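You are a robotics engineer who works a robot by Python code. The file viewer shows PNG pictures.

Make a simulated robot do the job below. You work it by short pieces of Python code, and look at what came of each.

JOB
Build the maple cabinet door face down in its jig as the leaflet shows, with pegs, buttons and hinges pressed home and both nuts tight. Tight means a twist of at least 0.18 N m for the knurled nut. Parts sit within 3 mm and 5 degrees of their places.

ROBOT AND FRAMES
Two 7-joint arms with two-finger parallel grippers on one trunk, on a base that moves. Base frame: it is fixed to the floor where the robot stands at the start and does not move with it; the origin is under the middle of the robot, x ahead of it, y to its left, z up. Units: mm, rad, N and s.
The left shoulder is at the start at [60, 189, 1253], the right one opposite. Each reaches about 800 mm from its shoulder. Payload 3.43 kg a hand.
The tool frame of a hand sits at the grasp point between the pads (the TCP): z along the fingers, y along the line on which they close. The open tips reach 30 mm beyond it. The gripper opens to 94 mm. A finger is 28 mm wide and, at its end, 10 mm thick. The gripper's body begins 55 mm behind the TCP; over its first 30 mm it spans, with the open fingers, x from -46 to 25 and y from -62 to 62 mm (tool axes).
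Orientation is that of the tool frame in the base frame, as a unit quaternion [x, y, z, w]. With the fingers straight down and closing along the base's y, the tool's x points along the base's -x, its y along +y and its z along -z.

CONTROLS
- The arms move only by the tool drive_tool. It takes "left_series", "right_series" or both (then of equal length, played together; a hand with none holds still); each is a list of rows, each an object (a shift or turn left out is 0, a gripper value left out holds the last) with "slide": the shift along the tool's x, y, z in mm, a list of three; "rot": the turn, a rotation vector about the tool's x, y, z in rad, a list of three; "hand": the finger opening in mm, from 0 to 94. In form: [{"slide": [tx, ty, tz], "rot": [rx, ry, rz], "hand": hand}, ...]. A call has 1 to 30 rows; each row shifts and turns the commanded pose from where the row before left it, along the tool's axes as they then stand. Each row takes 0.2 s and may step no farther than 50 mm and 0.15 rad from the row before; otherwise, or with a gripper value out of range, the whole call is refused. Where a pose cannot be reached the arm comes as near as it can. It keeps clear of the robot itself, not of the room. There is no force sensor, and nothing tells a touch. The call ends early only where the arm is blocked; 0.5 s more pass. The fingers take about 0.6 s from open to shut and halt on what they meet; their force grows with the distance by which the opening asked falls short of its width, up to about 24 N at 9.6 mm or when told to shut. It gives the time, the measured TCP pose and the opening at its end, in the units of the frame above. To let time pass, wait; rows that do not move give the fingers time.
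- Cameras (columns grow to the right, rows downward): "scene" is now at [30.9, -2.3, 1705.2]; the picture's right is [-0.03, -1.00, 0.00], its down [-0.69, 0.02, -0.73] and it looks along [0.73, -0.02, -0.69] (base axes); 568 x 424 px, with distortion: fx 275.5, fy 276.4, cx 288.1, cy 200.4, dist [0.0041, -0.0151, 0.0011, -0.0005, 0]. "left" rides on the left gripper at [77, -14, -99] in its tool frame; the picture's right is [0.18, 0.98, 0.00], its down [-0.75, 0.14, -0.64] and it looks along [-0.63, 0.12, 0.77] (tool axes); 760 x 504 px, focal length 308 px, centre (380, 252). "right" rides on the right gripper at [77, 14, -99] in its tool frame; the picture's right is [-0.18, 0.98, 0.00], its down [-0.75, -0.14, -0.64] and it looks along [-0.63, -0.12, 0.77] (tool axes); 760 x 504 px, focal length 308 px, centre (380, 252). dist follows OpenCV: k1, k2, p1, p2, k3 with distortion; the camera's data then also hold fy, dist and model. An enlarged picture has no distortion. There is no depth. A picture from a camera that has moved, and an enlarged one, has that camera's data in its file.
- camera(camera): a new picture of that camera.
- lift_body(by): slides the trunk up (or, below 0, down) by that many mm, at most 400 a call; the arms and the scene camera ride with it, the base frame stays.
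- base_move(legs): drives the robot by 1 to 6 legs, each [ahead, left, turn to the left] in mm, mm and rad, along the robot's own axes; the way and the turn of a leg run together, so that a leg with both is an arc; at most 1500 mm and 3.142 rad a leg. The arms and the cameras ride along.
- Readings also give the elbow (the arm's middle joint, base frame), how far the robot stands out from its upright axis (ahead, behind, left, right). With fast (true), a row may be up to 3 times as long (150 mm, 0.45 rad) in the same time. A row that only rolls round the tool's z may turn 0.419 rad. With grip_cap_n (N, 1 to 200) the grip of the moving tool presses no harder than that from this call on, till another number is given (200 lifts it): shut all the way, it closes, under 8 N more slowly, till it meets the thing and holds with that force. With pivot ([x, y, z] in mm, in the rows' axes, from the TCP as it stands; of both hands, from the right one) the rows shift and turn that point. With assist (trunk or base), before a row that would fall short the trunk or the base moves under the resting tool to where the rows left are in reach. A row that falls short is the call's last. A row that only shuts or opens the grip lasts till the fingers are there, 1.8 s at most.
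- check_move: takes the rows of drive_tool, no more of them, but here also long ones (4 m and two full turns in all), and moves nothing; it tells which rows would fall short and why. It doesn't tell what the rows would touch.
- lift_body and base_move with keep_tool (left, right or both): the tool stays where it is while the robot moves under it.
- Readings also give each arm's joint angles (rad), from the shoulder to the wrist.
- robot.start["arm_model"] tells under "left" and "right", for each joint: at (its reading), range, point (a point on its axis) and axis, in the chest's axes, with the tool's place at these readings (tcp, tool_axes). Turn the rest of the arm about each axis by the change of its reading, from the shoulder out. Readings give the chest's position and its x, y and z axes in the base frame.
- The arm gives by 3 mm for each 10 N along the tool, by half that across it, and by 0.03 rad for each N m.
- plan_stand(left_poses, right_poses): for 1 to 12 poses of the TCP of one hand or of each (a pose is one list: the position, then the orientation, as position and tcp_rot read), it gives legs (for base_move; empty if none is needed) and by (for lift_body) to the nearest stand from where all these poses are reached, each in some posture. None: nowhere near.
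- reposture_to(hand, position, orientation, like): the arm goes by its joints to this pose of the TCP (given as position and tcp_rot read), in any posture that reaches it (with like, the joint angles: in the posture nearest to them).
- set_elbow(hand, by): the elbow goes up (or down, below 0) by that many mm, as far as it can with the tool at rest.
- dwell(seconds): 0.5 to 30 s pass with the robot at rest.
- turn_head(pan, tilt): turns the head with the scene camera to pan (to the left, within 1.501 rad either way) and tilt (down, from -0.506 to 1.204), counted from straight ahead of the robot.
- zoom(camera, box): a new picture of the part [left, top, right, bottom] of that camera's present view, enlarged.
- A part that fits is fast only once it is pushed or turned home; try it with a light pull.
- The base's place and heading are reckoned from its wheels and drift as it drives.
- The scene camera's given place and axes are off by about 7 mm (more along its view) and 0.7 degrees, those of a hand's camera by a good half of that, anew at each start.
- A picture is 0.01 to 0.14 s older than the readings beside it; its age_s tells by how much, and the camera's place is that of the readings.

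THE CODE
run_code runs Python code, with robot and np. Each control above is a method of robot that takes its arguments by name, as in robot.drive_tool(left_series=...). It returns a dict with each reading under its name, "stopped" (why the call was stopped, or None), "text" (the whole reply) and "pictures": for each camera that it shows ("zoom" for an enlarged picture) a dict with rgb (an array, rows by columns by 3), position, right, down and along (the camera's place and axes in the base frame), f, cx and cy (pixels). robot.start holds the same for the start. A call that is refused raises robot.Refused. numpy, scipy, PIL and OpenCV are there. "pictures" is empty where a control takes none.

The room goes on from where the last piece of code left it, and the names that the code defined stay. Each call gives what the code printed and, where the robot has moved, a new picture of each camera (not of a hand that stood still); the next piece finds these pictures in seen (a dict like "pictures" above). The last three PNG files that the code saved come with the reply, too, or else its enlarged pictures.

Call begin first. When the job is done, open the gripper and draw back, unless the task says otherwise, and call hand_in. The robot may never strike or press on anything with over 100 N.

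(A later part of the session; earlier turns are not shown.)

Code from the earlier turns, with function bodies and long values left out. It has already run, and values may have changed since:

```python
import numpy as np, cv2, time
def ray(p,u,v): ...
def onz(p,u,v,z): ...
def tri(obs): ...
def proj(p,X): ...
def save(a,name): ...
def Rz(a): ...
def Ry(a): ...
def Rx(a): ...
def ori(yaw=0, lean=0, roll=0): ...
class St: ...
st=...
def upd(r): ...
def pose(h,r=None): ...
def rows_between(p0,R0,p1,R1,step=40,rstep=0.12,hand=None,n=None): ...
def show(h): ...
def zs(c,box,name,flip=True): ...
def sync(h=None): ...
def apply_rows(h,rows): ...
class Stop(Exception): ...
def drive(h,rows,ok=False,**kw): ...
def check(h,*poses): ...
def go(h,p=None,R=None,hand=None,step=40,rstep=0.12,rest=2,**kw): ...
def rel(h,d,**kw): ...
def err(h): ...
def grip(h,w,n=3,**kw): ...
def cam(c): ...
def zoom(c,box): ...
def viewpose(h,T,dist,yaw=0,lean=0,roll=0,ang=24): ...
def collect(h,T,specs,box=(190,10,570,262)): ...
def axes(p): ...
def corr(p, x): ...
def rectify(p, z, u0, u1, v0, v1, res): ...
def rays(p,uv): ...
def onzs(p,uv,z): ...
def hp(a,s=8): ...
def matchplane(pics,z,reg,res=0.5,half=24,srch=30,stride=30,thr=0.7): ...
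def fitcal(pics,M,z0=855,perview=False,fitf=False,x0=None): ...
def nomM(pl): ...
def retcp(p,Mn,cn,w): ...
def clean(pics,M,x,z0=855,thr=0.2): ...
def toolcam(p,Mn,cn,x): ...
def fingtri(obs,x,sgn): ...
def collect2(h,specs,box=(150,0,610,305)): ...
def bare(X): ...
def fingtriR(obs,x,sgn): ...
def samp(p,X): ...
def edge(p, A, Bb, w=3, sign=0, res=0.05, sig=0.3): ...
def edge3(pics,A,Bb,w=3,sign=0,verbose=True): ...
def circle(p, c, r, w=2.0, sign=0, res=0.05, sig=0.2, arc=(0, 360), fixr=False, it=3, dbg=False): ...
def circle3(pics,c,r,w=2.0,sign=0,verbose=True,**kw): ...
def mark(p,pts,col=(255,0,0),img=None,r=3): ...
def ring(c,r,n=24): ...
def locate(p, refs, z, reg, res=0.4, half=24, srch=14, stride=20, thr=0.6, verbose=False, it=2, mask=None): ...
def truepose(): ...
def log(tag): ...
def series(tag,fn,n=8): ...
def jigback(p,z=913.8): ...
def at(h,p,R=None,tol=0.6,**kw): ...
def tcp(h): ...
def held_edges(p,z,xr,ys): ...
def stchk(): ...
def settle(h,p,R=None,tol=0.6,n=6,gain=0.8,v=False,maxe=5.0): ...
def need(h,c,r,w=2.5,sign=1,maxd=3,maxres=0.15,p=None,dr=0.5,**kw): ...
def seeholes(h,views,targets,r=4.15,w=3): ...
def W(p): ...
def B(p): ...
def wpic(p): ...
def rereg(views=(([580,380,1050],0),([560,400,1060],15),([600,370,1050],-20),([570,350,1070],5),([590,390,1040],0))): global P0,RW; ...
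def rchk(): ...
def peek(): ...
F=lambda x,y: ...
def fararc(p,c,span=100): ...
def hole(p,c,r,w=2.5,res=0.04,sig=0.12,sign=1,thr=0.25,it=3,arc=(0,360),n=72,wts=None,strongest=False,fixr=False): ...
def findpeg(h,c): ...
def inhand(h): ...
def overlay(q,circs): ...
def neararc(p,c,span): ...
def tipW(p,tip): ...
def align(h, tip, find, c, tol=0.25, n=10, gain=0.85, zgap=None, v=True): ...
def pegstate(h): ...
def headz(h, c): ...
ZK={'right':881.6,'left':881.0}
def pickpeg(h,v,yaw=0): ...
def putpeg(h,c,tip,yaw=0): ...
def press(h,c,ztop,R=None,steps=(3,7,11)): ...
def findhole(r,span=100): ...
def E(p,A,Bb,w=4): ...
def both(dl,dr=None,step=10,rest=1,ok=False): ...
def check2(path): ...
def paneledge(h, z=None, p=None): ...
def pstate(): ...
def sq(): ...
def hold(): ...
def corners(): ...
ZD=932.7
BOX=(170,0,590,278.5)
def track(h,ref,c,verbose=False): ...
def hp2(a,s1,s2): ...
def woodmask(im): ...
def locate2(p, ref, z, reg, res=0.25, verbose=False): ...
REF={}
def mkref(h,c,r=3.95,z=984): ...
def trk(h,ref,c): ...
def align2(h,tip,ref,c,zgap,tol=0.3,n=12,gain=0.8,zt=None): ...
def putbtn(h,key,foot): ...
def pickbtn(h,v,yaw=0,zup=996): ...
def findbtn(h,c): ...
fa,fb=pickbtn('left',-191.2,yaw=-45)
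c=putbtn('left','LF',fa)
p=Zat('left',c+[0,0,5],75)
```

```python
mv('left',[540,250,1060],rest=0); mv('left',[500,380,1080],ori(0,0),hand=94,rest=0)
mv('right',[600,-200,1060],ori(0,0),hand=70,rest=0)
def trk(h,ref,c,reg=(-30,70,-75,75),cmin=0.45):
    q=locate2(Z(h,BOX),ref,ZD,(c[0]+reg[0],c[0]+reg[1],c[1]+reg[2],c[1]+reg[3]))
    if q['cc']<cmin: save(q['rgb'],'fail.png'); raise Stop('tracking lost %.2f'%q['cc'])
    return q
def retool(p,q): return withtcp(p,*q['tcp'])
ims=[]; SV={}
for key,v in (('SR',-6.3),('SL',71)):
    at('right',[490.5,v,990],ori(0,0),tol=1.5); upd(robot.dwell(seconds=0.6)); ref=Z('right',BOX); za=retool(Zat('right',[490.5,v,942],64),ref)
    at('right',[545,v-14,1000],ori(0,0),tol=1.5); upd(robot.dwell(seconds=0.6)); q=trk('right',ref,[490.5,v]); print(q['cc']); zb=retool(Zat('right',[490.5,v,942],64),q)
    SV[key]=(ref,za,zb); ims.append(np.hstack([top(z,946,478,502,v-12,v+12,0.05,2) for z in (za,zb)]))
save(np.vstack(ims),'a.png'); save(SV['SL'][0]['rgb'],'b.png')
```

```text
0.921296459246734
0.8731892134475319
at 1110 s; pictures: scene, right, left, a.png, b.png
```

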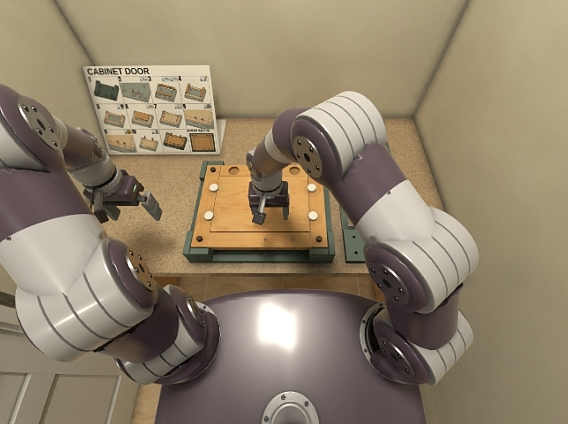

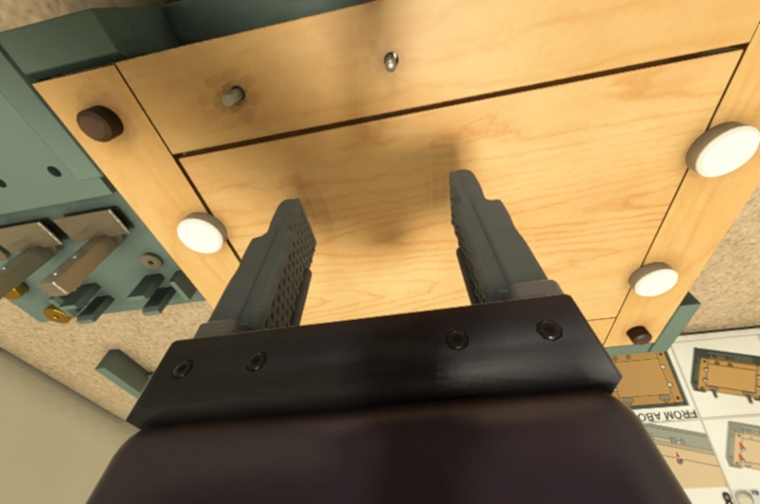

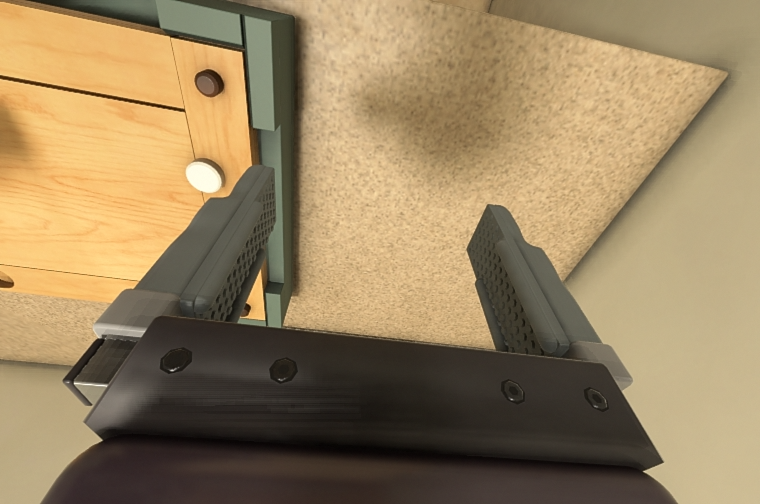

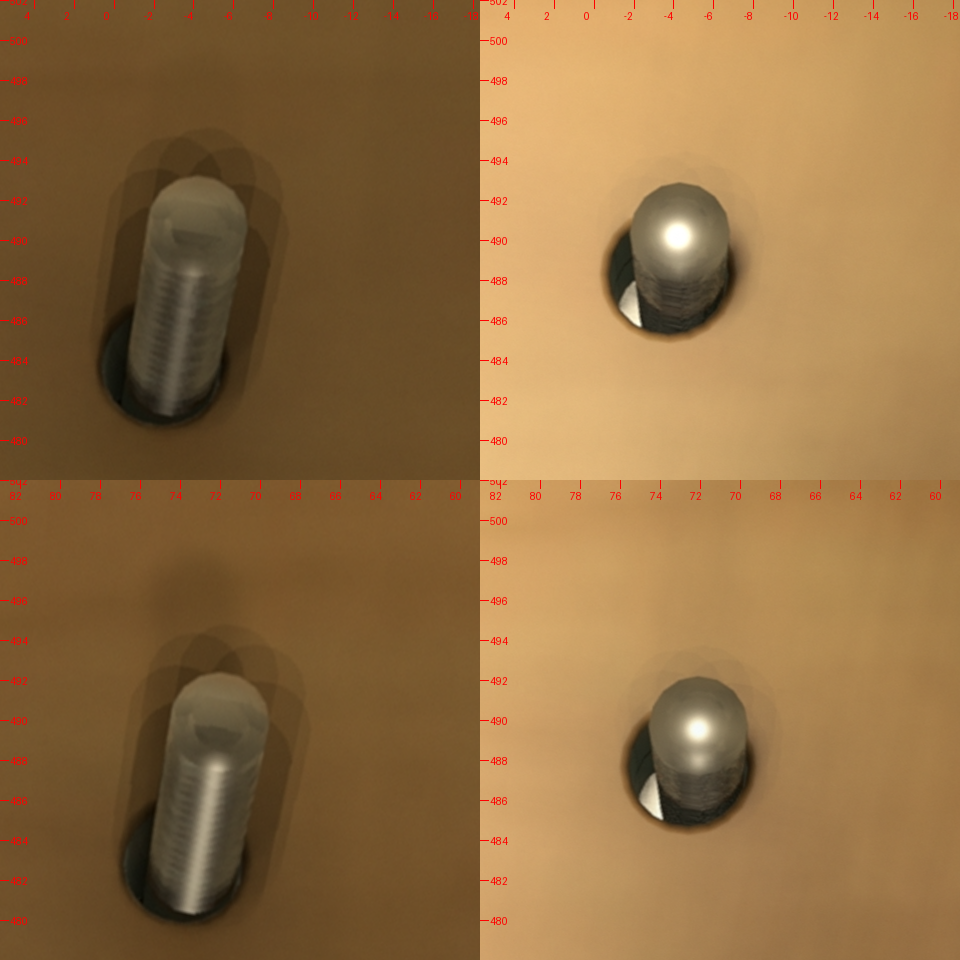

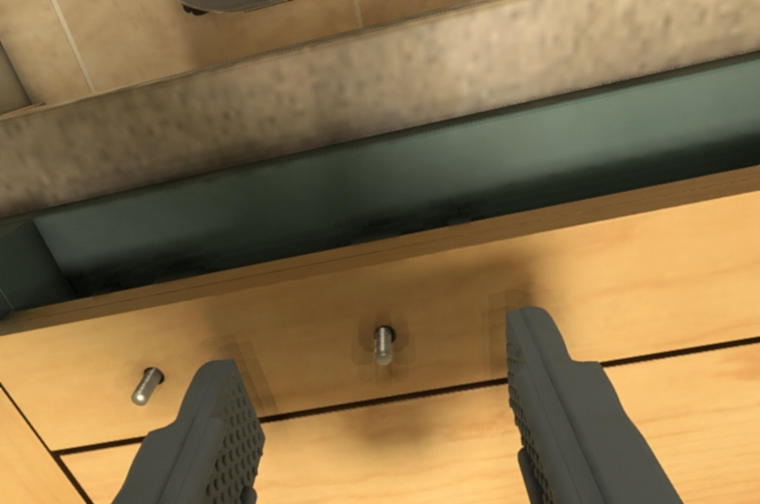

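```python
STUD={'SR':np.array([490.37,-4.27,948.5]),'SL':np.array([489.68,72.08,948.3])}
ZT=868.8
def findring(h,c,r,half=70):
    p=Zat(h,c,half); e=hole(p,c,r,w=3,sign=1,thr=0.4,strongest=True)
    if e is None or e[2]>0.2 or abs(e[1]-r)>0.5 or np.linalg.norm(e[0]-c)>3: save(mark(p,ring(c,r)),'fail.png'); raise Stop('ring not found %s'%(e,))
    st.lastpic=p; print('  found',e); return e[0]
def pickflat(h,c,yaw,ztop,dia,open_=None,dz=-0.5,zup=1000,rh=2.5):
    R=ori(yaw,0); c=np.array([c[0],c[1],ztop]); open_=open_ or dia+11
    mv(h,[c[0],c[1],zup],R,hand=open_,rest=0)
    at(h,[c[0],c[1],ztop+52],R,step=20,tol=1.2)
    c=findring(h,c,rh)
    at(h,[c[0],c[1],ztop+36],R,step=8,tol=0.7)
    c=findring(h,c,rh); t=st.lastpic['tcp'][0]
    rel(h,[0.7*(c[0]-t[0]),0.7*(c[1]-t[1]),ZT+30.7+dz-t[2]],step=5,rest=0); print('  before grip',tcp(h))
    grip(h,0,n=0); g=st.last[h+'_finger_gap']; t=tcp(h); print('  grip at',t,'gap',g)
    if not dia-4<g<dia+1: raise Stop('not held')
    rel(h,[0,0,15],step=5,rest=0); rel(h,[0,0,zup-t[2]-15],step=30,rest=1)
    zt=t[2]-ztop; q=intool(Z(h,(310,160,450,252.8)))
    a=hole(q,[0,0,zt],rh,w=3,sign=0,thr=0.3,strongest=True); b=hole(q,[0,0,zt],dia/2,w=3,arc=fararc(q,[0,0],50),sign=0,strongest=True,fixr=True)
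    print('  in hand: hole',a,'rim',b); st.q=overlay(q,[(e[0],e[1]) for e in (a,b) if e is not None])
    return a,b
mv('right',[540,-100,1020],rest=0); mv('right',[588,-300,1010],ori(90,0),hand=30,rest=0)
a,b=pickflat('right',[588,-331.2],90,873.6,19.5); save(st.q,'a.png')
```

```text
found (array([ 588.84, -331.49,  873.6 ]), 2.875836010930741, 0.006847943084630437)
Traceback (most recent call last):
  File "code134", line 24, in <module>
    a,b=pickflat('right',[588,-331.2],90,873.6,19.5); save(st.q,'a.png')
        ~~~~~~~~^^^^^^^^^^^^^^^^^^^^^^^^^^^^^^^^^^^^
  File "code134", line 14, in pickflat
    c=findring(h,c,rh); t=st.lastpic['tcp'][0]
  File "code134", line 6, in findring
    if e is None or e[2]>0.2 or abs(e[1]-r)>0.5 or np.linalg.norm(e[0]-c)>3: save(mark(p,ring(c,r)),'fail.png'); raise Stop('ring not found %s'%(e,))
                                                                                                                 ^^^^^^^^^^^^^^^^^^^^^^^^^^^^^^^^^^^^
Stop: ring not found (array([ 587.98, -332.24,  873.6 ]), 1.5167047077019469, 0.12459276302303746)
at 1124 s; pictures: scene, right, fail.png
```

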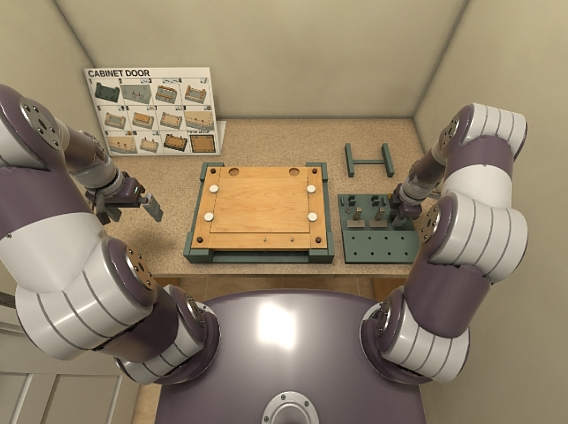

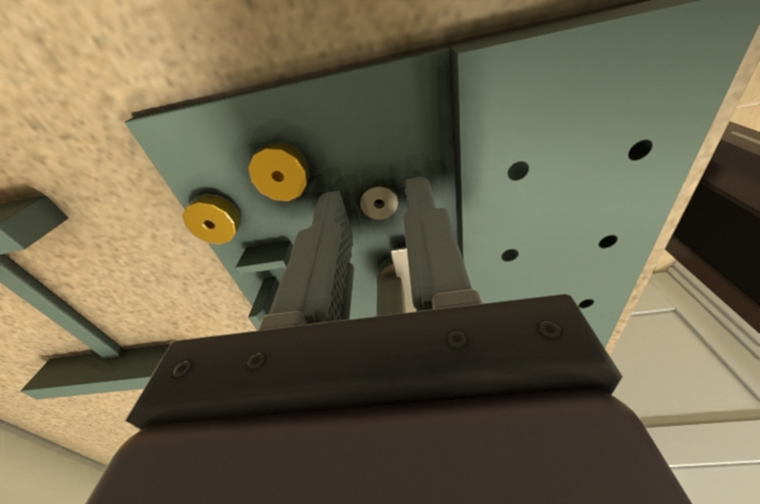

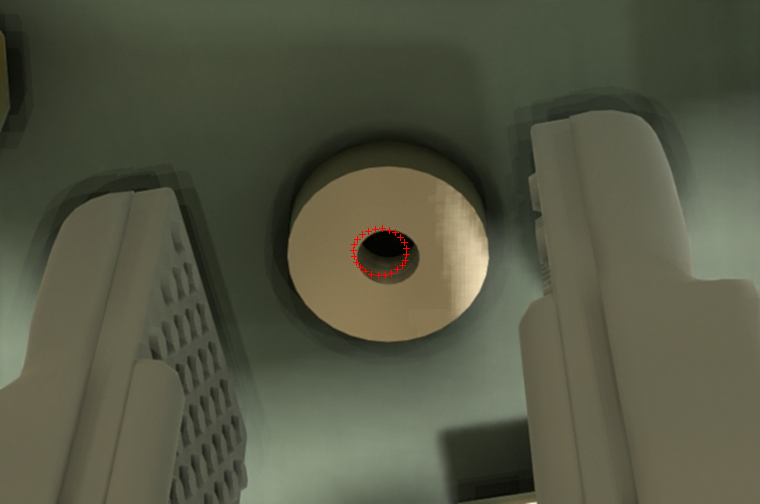

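```python
def findring(h,c,r,half=70):
    p=Zat(h,c,half); e=hole(p,c,r,w=3,sign=-1,thr=0.4,strongest=True,arc=fararc(p,c,95))
    if e is None or e[2]>0.25 or abs(e[1]-r)>0.7 or np.linalg.norm(e[0]-c)>3: save(mark(p,ring(c,r)),'fail.png'); raise Stop('ring not found %s'%(e,))
    st.lastpic=p; print('  found',e); return e[0]
def pickflat(h,c,yaw,ztop,dia,open_=None,dz=-0.5,zup=1000,rh=2.9,start=True):
    R=ori(yaw,0); c=np.array([c[0],c[1],ztop]); open_=open_ or dia+11
    if start:
        mv(h,[c[0],c[1],zup],R,hand=open_,rest=0)
        at(h,[c[0],c[1],ztop+52],R,step=20,tol=1.2)
        c=findring(h,c,dia/2)
    at(h,[c[0],c[1],ztop+36],R,step=8,tol=0.7)
    c=findring(h,c,dia/2); t=st.lastpic['tcp'][0]
    rel(h,[0.7*(c[0]-t[0]),0.7*(c[1]-t[1]),ZT+30.7+dz-t[2]],step=5,rest=0); print('  before grip',tcp(h))
    grip(h,0,n=0); g=st.last[h+'_finger_gap']; t=tcp(h); print('  grip at',t,'gap',g)
    if not dia-4<g<dia+1: raise Stop('not held')
    rel(h,[0,0,15],step=5,rest=0); rel(h,[0,0,zup-t[2]-15],step=30,rest=1)
    zt=t[2]-ztop; return held(h,zt,dia,rh)
def held(h,zt,dia,rh):
    q=intool(Z(h,(310,160,450,252.8)))
    a=hole(q,[0,0,zt],rh,w=2.5,sign=0,thr=0.25); b=hole(q,[0,0,zt],dia/2,w=3,arc=fararc(q,[0,0],50),sign=0,strongest=True,fixr=True)
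    print('  in hand: hole',a,'rim',b); st.q=overlay(q,[(e[0],e[1]) for e in (a,b) if e is not None])
    return a,b
a,b=pickflat('right',[588.4,-331.2],90,873.6,19.2,start=False); save(st.q,'a.png')
```

```text
found (array([ 588.21, -330.91,  873.6 ]), 9.462966326353566, 0.015617344480300943)
  before grip [ 589.29 -330.94  899.03]
  grip at [ 589.17 -330.93  899.16] gap 17.7
  in hand: hole (array([ 0.17, -0.23, 25.56]), 2.9809602456284225, 0.004231277042879622) rim (array([ 0.3 , -0.16, 25.56]), 9.6, 0.020078803413776214)
at 1131 s; pictures: scene, right, a.png
```

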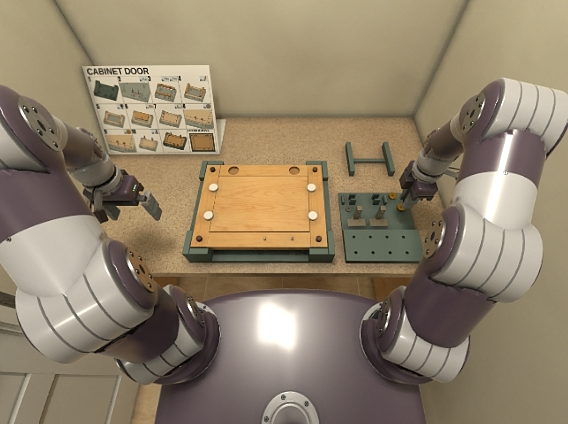

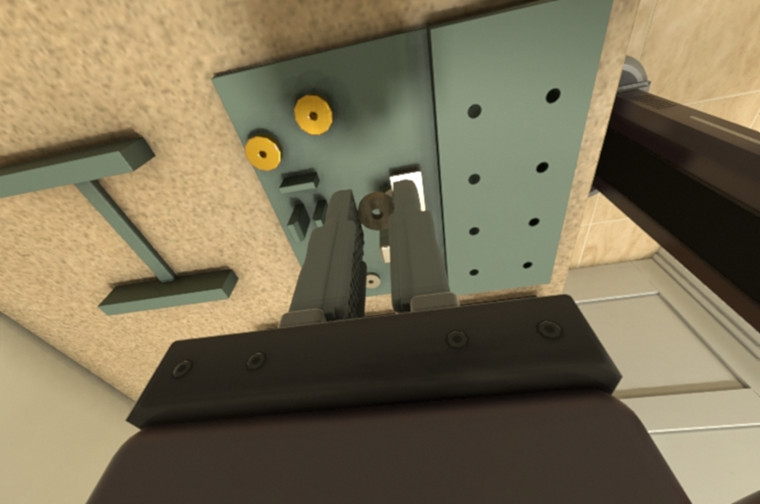

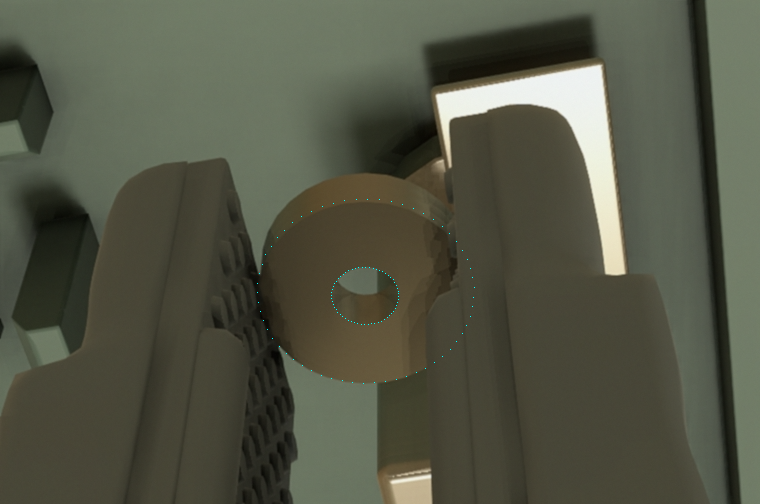

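```python
def putwasher(h,key,a,thick=4.9):
    ref=SV[key][0]; c=STUD[key]; R=ori(0,0); tip=np.array([a[0],a[1],a[2]+thick]); T=c-R@tip
    mv(h,[T[0],T[1],1010],R,rest=0); at(h,T+[0,0,6],R,step=10,tol=1.5)
    e=align2(h,tip,ref,c,2.5)
    if np.hypot(*e[:2])>0.6: raise Stop('not lined up')
    def stt():
        q=trk(h,ref,c); w=tipW(q,tip); lag=q['tcp'][0][2]-st.cmd[h][0][2]; print('  above stile %.1f lag %.1f off'%(w[2]-ZD,lag),(w-c)[:2]); return w[2]-ZD,lag
    rel(h,[0,0,e[2]-7],rest=1); d,lag=stt()
    if lag>3: save(Z(h,(310,160,450,252.8))['rgb'],'fail.png'); rel(h,[0,0,10],rest=1); raise Stop('did not slip on')
    rel(h,[0,0,-(d-0.5)],step=4,rest=1); d,lag=stt()
    grip(h,32,n=1); rel(h,[0,0,30],step=10,rest=2)
mv('right',[560,-200,1020],ori(30,0),rest=0)
putwasher('right','SL',a[0]); p=Zat('right',STUD['SL']-[0,0,10],64); save(flip(p),'a.png')
```

```text
off [-0.01  1.  ] tip above by 5.4 cc 0.95
  off [-0.08 -0.06] tip above by 3.3 cc 0.95
  above stile 8.6 lag 0.0 off [0.13 0.38]
  above stile 0.9 lag 0.4 off [-0.35 -0.73]
at 1142 s; pictures: scene, right, a.png
```

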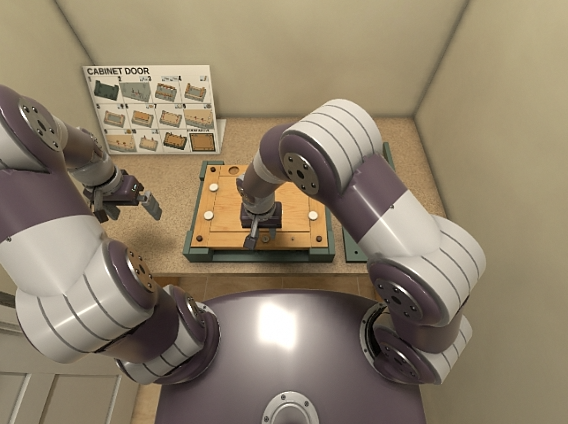

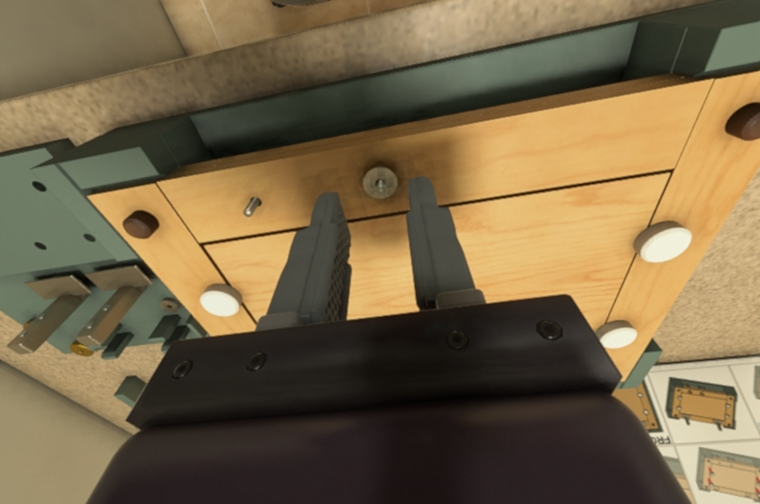

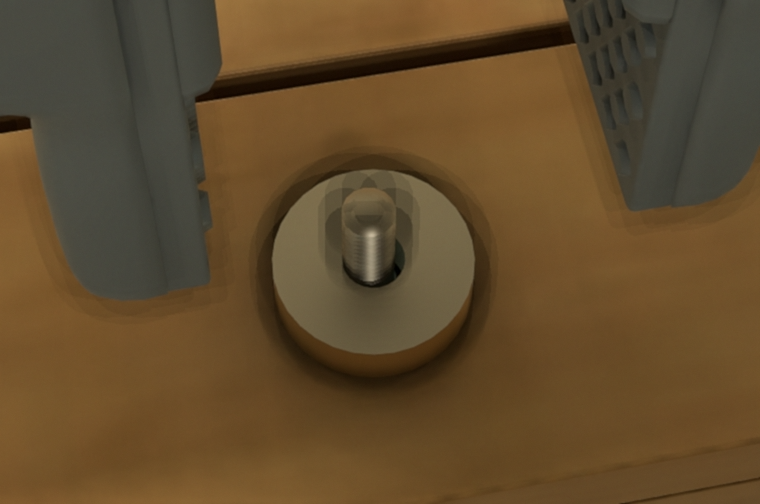

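```python
import inspect
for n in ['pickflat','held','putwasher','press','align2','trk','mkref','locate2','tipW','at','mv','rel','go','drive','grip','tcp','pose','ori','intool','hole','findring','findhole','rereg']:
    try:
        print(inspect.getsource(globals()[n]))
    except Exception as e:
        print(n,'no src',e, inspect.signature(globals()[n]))
show('right'); show('left')
```

```text
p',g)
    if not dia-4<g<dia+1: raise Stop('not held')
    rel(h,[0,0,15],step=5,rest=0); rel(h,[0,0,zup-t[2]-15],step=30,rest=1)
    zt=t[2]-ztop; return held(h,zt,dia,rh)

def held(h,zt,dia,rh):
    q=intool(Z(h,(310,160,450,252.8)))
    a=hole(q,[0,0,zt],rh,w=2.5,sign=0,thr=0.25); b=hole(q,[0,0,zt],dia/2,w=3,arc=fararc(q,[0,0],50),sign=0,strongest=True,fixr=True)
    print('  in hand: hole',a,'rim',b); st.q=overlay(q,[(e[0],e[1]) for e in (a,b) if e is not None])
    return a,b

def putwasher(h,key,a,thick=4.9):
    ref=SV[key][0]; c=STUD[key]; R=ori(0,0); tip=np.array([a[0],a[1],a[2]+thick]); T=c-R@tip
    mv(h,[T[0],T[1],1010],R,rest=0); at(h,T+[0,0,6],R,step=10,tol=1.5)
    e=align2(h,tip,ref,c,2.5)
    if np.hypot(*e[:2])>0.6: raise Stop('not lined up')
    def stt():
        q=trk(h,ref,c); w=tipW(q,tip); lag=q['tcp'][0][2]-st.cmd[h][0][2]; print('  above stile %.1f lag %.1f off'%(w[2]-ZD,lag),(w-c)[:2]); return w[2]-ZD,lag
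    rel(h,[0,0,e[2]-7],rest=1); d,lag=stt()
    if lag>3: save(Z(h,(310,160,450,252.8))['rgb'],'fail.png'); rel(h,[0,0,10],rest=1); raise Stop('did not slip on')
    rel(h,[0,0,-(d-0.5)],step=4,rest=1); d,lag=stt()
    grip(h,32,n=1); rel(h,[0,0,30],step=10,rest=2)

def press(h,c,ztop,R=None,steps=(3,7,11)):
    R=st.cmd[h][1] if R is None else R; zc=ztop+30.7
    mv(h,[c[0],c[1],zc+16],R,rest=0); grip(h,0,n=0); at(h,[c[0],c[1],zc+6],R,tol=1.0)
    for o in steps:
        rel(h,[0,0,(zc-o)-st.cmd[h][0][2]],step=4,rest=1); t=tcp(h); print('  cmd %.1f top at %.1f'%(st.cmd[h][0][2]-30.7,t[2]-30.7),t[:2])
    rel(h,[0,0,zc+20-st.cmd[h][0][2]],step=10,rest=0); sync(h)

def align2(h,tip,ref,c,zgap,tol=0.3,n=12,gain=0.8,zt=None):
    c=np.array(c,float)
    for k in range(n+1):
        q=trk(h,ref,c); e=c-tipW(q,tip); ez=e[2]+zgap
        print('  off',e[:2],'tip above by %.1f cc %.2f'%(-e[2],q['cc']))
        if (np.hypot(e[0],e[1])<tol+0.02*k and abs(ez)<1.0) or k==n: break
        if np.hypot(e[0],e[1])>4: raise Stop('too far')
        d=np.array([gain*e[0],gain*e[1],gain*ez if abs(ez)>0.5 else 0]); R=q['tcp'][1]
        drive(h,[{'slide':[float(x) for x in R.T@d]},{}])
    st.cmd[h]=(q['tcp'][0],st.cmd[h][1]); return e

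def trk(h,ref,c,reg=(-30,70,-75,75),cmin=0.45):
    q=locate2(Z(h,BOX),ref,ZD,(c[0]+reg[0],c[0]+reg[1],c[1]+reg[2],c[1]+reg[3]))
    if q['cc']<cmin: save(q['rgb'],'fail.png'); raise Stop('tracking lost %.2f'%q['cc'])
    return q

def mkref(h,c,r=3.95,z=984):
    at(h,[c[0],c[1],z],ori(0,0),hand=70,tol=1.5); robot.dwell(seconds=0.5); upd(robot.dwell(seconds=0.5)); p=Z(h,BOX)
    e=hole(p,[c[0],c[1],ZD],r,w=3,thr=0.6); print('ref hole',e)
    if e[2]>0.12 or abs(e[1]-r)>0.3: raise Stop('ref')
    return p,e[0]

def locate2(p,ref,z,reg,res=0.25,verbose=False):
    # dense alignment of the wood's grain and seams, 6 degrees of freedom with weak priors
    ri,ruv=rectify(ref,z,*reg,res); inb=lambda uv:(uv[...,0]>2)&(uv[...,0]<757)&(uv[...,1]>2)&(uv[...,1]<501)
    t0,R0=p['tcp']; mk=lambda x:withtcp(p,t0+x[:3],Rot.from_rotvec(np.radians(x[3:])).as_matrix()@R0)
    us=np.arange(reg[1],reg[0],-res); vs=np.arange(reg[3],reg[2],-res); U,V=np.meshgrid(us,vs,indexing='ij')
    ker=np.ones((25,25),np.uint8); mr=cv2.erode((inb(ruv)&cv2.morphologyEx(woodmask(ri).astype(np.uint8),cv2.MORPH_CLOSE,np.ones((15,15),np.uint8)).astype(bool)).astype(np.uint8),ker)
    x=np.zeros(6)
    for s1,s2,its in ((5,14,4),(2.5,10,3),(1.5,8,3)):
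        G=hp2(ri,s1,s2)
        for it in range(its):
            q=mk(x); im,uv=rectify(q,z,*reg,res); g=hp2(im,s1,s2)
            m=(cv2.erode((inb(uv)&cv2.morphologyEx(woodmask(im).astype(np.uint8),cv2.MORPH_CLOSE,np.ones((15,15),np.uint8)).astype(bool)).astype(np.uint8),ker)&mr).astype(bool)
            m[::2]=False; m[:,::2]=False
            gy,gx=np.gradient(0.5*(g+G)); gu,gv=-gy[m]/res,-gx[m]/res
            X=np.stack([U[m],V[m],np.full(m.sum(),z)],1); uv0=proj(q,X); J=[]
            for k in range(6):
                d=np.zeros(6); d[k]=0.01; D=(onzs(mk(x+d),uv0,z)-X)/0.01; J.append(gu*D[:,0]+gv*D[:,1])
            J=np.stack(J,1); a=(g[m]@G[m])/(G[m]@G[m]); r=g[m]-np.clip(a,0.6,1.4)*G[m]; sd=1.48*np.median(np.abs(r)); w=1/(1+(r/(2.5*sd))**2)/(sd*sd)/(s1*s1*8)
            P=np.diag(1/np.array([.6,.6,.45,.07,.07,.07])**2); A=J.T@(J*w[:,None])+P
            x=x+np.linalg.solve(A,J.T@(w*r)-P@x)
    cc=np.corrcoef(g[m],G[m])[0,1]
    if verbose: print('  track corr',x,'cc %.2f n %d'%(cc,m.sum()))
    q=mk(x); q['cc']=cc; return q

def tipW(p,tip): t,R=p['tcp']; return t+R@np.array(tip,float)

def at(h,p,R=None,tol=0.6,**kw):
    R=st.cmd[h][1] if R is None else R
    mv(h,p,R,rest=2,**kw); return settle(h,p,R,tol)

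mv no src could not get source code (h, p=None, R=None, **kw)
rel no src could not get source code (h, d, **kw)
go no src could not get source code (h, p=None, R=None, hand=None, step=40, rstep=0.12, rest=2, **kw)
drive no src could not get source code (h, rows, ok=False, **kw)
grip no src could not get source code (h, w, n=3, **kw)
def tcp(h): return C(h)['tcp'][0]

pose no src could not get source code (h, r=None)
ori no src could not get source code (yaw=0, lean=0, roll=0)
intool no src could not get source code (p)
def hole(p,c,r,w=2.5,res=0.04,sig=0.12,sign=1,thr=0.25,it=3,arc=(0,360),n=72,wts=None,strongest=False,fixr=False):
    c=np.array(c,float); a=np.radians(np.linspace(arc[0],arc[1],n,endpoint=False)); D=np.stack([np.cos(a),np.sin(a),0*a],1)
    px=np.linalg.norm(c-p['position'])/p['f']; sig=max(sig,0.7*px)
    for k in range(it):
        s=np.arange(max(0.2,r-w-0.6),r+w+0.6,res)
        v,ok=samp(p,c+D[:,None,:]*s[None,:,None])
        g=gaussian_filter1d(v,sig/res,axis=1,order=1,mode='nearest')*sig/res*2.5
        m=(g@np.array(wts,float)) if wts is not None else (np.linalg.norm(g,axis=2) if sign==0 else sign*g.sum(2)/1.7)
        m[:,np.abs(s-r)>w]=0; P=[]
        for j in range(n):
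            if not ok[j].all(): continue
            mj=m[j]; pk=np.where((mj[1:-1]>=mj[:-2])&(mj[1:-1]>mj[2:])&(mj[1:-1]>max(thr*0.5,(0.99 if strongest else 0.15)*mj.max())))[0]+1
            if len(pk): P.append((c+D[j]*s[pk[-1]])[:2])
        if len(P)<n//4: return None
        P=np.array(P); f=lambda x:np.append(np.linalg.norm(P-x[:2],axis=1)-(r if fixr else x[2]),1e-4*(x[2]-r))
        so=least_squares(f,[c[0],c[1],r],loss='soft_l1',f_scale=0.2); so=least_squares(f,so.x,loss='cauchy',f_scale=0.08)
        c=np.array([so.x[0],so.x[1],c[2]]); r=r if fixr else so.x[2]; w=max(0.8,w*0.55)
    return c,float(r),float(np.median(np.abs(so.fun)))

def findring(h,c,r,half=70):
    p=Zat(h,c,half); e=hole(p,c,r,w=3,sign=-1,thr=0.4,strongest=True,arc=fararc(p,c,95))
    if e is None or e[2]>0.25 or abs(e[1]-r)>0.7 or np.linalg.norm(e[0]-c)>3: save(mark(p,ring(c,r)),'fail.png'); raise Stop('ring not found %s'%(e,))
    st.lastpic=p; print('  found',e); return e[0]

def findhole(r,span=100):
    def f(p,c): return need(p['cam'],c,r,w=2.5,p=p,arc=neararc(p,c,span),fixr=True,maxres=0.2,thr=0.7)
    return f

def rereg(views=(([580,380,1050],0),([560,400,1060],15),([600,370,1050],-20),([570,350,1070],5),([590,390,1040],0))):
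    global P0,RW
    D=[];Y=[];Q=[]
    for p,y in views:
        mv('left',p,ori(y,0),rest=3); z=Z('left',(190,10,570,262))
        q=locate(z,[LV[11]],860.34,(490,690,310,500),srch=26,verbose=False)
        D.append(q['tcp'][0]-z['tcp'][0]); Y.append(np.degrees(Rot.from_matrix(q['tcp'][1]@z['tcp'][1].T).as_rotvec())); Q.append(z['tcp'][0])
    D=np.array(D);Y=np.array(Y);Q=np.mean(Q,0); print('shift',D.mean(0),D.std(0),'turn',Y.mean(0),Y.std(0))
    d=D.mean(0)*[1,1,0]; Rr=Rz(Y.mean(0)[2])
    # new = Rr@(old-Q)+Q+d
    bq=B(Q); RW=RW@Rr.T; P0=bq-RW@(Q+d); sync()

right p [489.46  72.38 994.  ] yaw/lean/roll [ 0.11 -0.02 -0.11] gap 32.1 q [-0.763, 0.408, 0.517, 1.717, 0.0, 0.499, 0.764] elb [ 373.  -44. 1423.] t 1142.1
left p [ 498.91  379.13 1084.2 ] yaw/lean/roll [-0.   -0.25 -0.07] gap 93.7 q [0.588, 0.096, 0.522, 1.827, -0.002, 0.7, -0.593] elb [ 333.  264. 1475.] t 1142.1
at 1142 s; pictures: none, as the robot has not moved
```

```python
mv('right',[490,60,1030],ori(0,0),rest=0)
mv('right',[625.3,-189.6,1000],ori(0,0),rest=2)
p=C('right'); save(mark(p,ring([625.3,-189.6,873.6],9.5)),'a.png'); show('right')
```

```text
right p [ 623.59 -189.5  1001.  ] yaw/lean/roll [-0.25 -0.05  0.36] gap 32.1 q [0.017, 0.475, 0.475, 1.614, 0.012, 0.576, -0.017] elb [ 444. -190. 1412.] t 1145.1
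at 1145 s; pictures: scene, right, a.png
```

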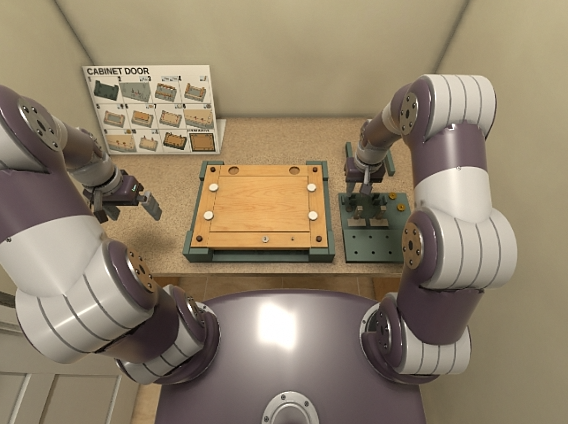

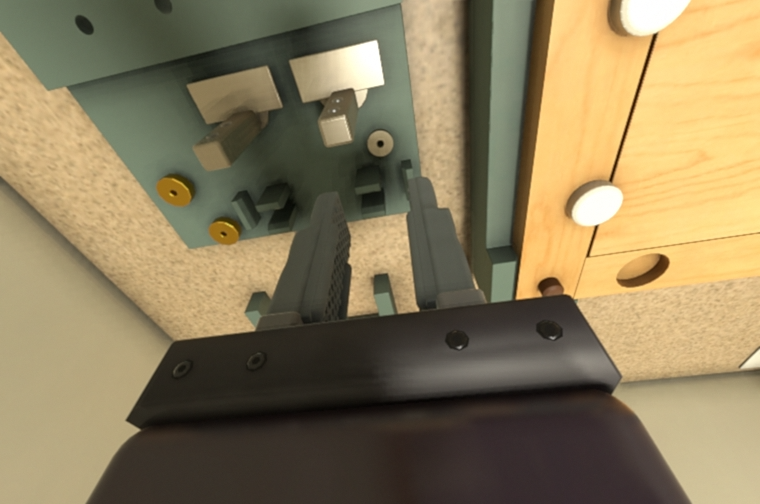

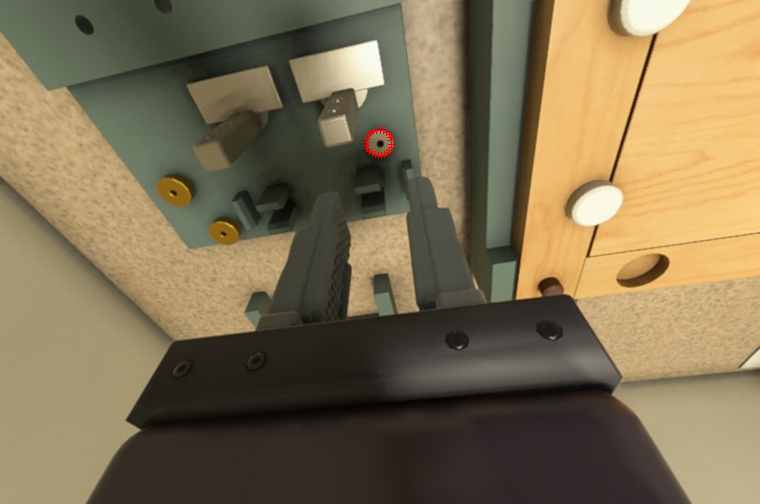

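```python
h='right'; c=np.array([625.3,-189.6,873.6]); R=ori(0,0)
grip(h,29,n=1)
at(h,[c[0],c[1],c[2]+70],R,step=20,tol=1.2)
c=findring(h,c,9.6)
p=Z(h,(260,40,520,212)); save(p['rgb'],'a.png'); show(h)
```

```text
found (array([ 625.64, -188.39,  873.6 ]), 9.502477818758477, 0.01059068895890114)
right p [ 625.26 -187.67  943.  ] yaw/lean/roll [ 0.11  0.11 -0.02] gap 29.0 q [0.01, 0.604, 0.524, 1.55, -0.003, 0.459, -0.003] elb [ 473. -187. 1377.] t 1148.8
at 1149 s; pictures: scene, right, a.png
```

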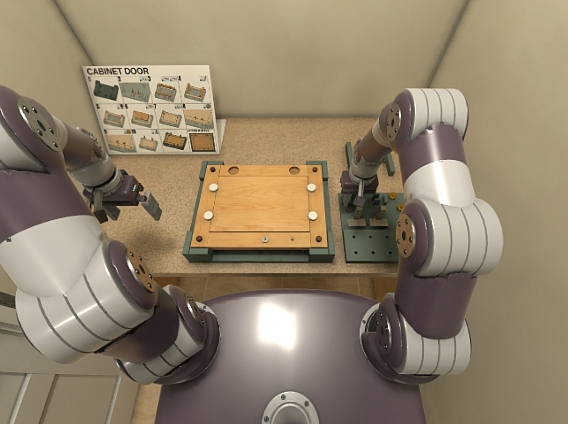

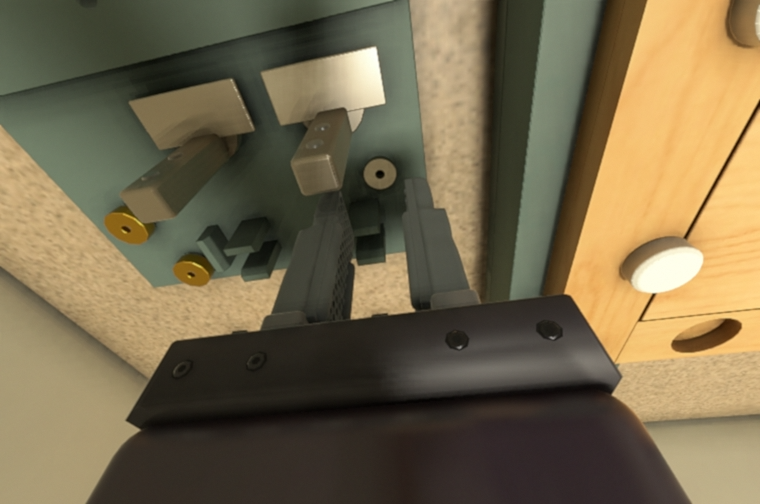

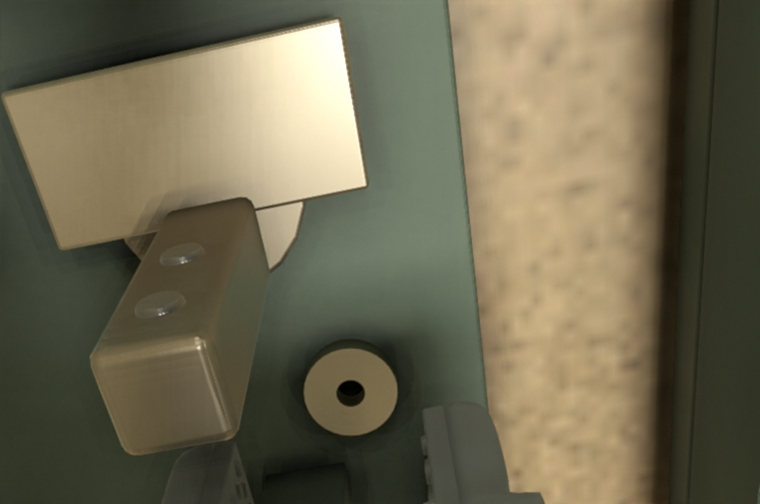

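```python
HV=[p]
mv(h,[625.6,-188.4,985],R,rest=2)
p2=Z(h,(260,20,520,192)); HV.append(p2); save(p2['rgb'],'a.png')
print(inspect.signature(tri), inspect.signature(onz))
for z in (920,925,930,935):
    print(z,[onz(p,uv,z) for uv in ((130,455),(236,436),(205,340),(92,360))])
```

```text
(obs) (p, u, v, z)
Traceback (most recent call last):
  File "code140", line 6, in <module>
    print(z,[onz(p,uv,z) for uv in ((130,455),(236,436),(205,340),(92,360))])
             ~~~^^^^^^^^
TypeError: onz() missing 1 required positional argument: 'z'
at 1150 s; pictures: scene, right, a.png
```

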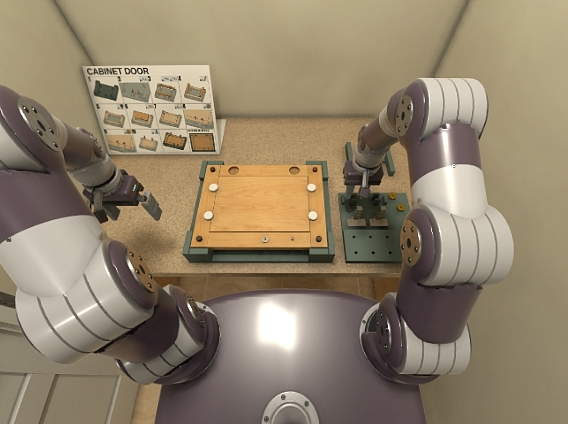

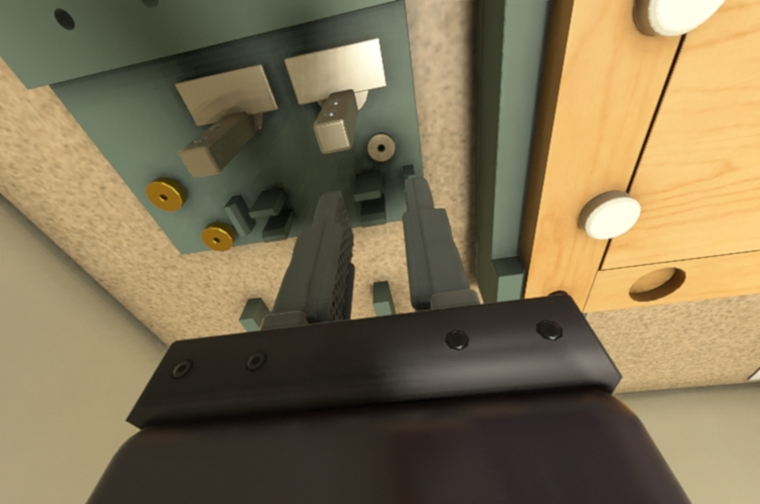

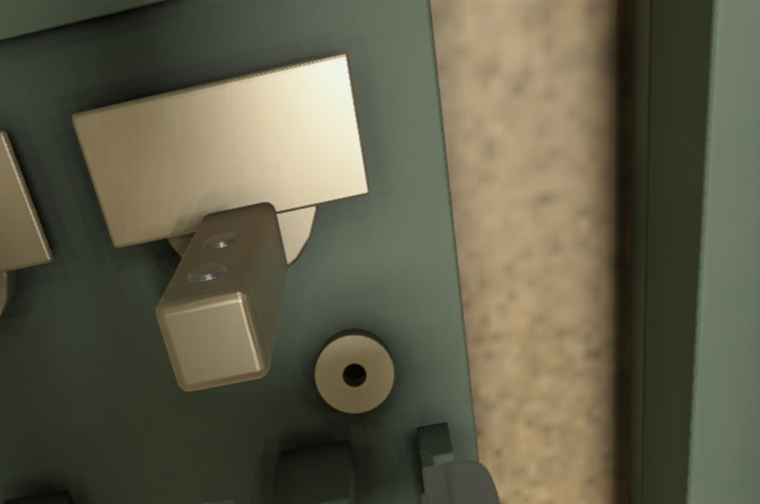

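```python
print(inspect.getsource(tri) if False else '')
A=[(130,455),(236,436),(205,340),(92,360),(3,94),(340,20),(367,185),(61,250)]
Bq=[(183,391),(267,374),(245,291),(157,308),(73,116),(347,54),(368,192),(114,247)]
for a,b in zip(A,Bq):
    try: print(tri([(p,*a),(p2,*b)]))
    except Exception as e: print(e); break
```

```text
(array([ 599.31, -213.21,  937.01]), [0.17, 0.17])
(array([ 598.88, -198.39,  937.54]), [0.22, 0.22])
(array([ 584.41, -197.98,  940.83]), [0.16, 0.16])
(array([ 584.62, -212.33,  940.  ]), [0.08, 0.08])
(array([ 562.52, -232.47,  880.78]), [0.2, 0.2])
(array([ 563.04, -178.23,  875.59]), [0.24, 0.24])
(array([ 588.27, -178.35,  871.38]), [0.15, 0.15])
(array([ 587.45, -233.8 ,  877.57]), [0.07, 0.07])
at 1150 s; pictures: none, as the robot has not moved
```

```python
a,b=pickflat('right',[625.6,-188.4],0,873.6,19.2,open_=29,zup=1010)
save(st.q if isinstance(st.q,np.ndarray) else st.q,'a.png'); show('right')
```

```text
found (array([ 625.69, -188.16,  873.6 ]), 9.471051151214237, 0.015821155803493525)
  found (array([ 625.19, -188.08,  873.6 ]), 9.43379697510759, 0.015792696787706006)
  before grip [ 624.57 -188.65  898.94]
  grip at [ 624.61 -188.9   899.69] gap 17.7
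  in hand: hole (array([-0.08, -0.11, 26.09]), 2.92662570615112, 0.03560249929390258) rim (array([ 0.18, -0.02, 26.09]), 9.6, 0.01828008471540965)
right p [ 624.11 -189.27 1010.5 ] yaw/lean/roll [ 0.   -0.09  0.13] gap 17.7 q [0.014, 0.456, 0.469, 1.609, 0.007, 0.606, -0.012] elb [ 440. -190. 1417.] t 1164.1
at 1164 s; pictures: scene, right, a.png
```

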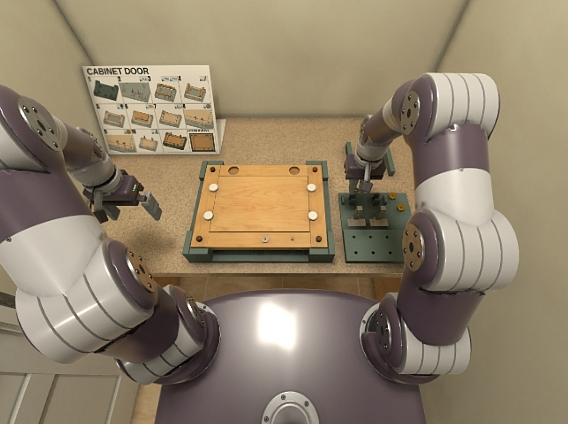

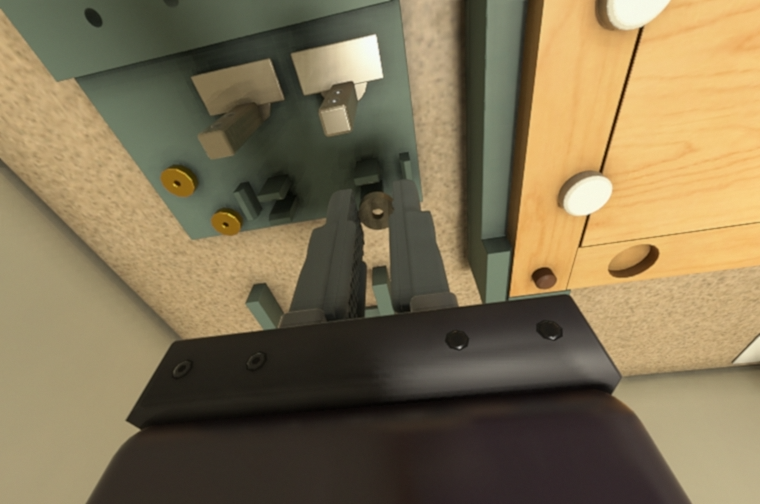

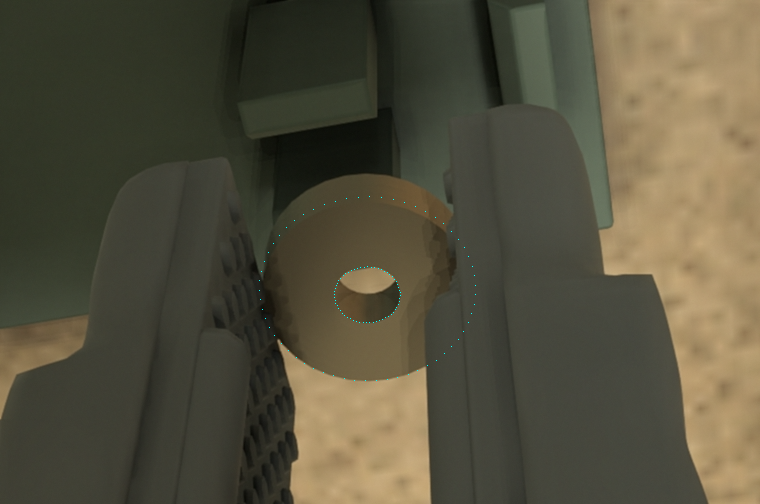

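```python
putwasher('right','SR',a[0])
p=Z('right',(280,110,500,256)); save(p['rgb'],'a.png'); show('right')
```

```text
off [-1.1 -0.2] tip above by 7.8 cc 0.96
  off [-0.51  0.11] tip above by 3.2 cc 0.93
  off [0.47 0.37] tip above by 3.3 cc 0.94
  off [-0.49  0.28] tip above by 2.6 cc 0.95
  off [-0.31  0.22] tip above by 2.9 cc 0.94
  off [-0.35  0.3 ] tip above by 2.7 cc 0.95
  off [0.6  0.45] tip above by 1.7 cc 0.85
  off [ 0.57 -0.22] tip above by 2.9 cc 0.81
  off [-0.27 -0.1 ] tip above by 3.3 cc 0.77
  above stile 7.8 lag -1.0 off [ 0.54 -0.01]
  above stile 2.0 lag 0.5 off [ 0.24 -0.07]
right p [490.23  -2.99 995.2 ] yaw/lean/roll [-0.    0.11 -0.02] gap 31.6 q [-0.593, 0.271, 0.599, 1.876, -0.002, 0.396, 0.602] elb [ 372.  -82. 1438.] t 1176.8
at 1177 s; pictures: scene, right, a.png
```

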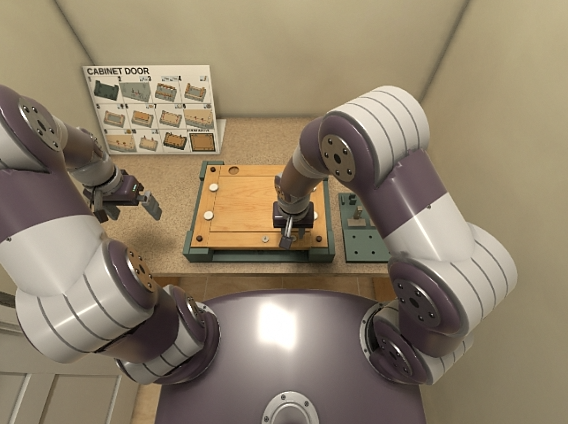

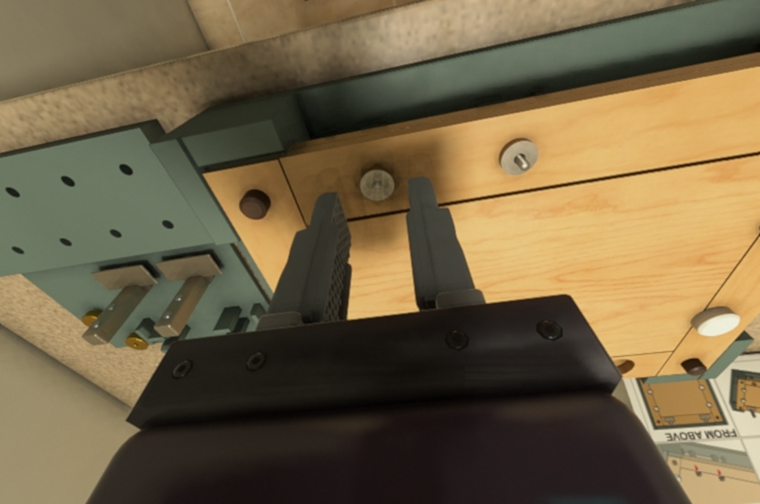

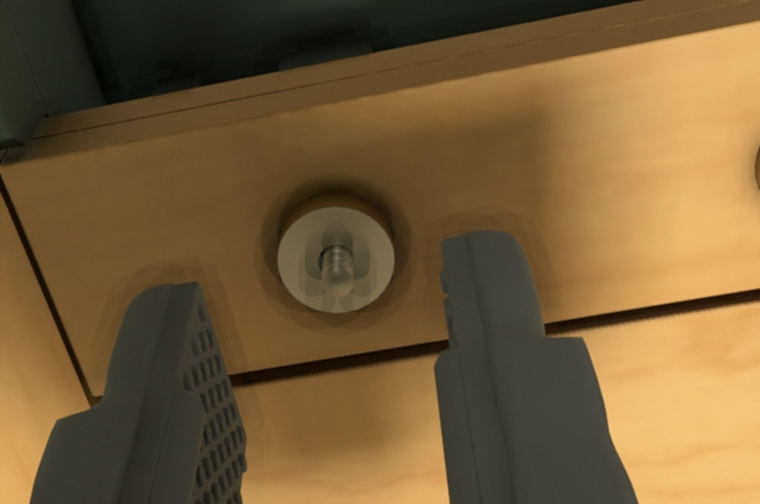

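```python
h='right'
def studview(key,dx=0,dy=0,z=990,yaw=0):
    c=STUD[key]; mv(h,[c[0]+dx,c[1]+dy,z],ori(yaw,0),hand=60,rest=3)
    q=trk(h,SV[key][0],c)
    pz=Zat(h,c,32); pz=retool(pz,q)
    return q,pz
import PIL.Image as I
ims=[]
for key in ('SR','SL'):
    q,pz=studview(key); c=STUD[key]
    print(key,q['cc'],q['tcp'][0],pz['tcp'][0],type(c),c)
    e=hole(pz,[c[0],c[1],937.6],9.5,w=2,sign=0,strongest=True,arc=fararc(pz,c,95)); print(e)
    # stud silhouette model: sphere r 2.5 centre 2.5 below tip
    cc=c-[0,0,2.5]; d=cc-pz['position']; d/=np.linalg.norm(d); e1=np.cross(d,[0,0,1]); e1/=np.linalg.norm(e1); e2=np.cross(d,e1)
    an=np.linspace(0,2*np.pi,36,endpoint=False); P=cc+2.5*(np.cos(an)[:,None]*e1+np.sin(an)[:,None]*e2)
    im=pz['rgb'].copy()
    for uv in proj(pz,P): cv2.circle(im,(int(round(uv[0])),int(round(uv[1]))),1,(255,0,0),-1)
    ims.append(im)
save(np.concatenate(ims,1),'a.png')
```

```text
SR 0.9251199251620851 [490.16  -5.58 990.02] [490.16  -5.58 990.02] <class 'numpy.ndarray'> [490.37  -4.27 948.5 ]
(array([491.84,  -4.5 , 937.6 ]), 9.540122603669845, 0.005269479838299063)
SL 0.909732293615547 [488.53  73.59 990.81] [488.53  73.59 990.81] <class 'numpy.ndarray'> [489.68  72.08 948.3 ]
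(array([489.78,  71.85, 937.6 ]), 9.482275155167093, 0.002946123609126161)
at 1179 s; pictures: scene, right, a.png
```

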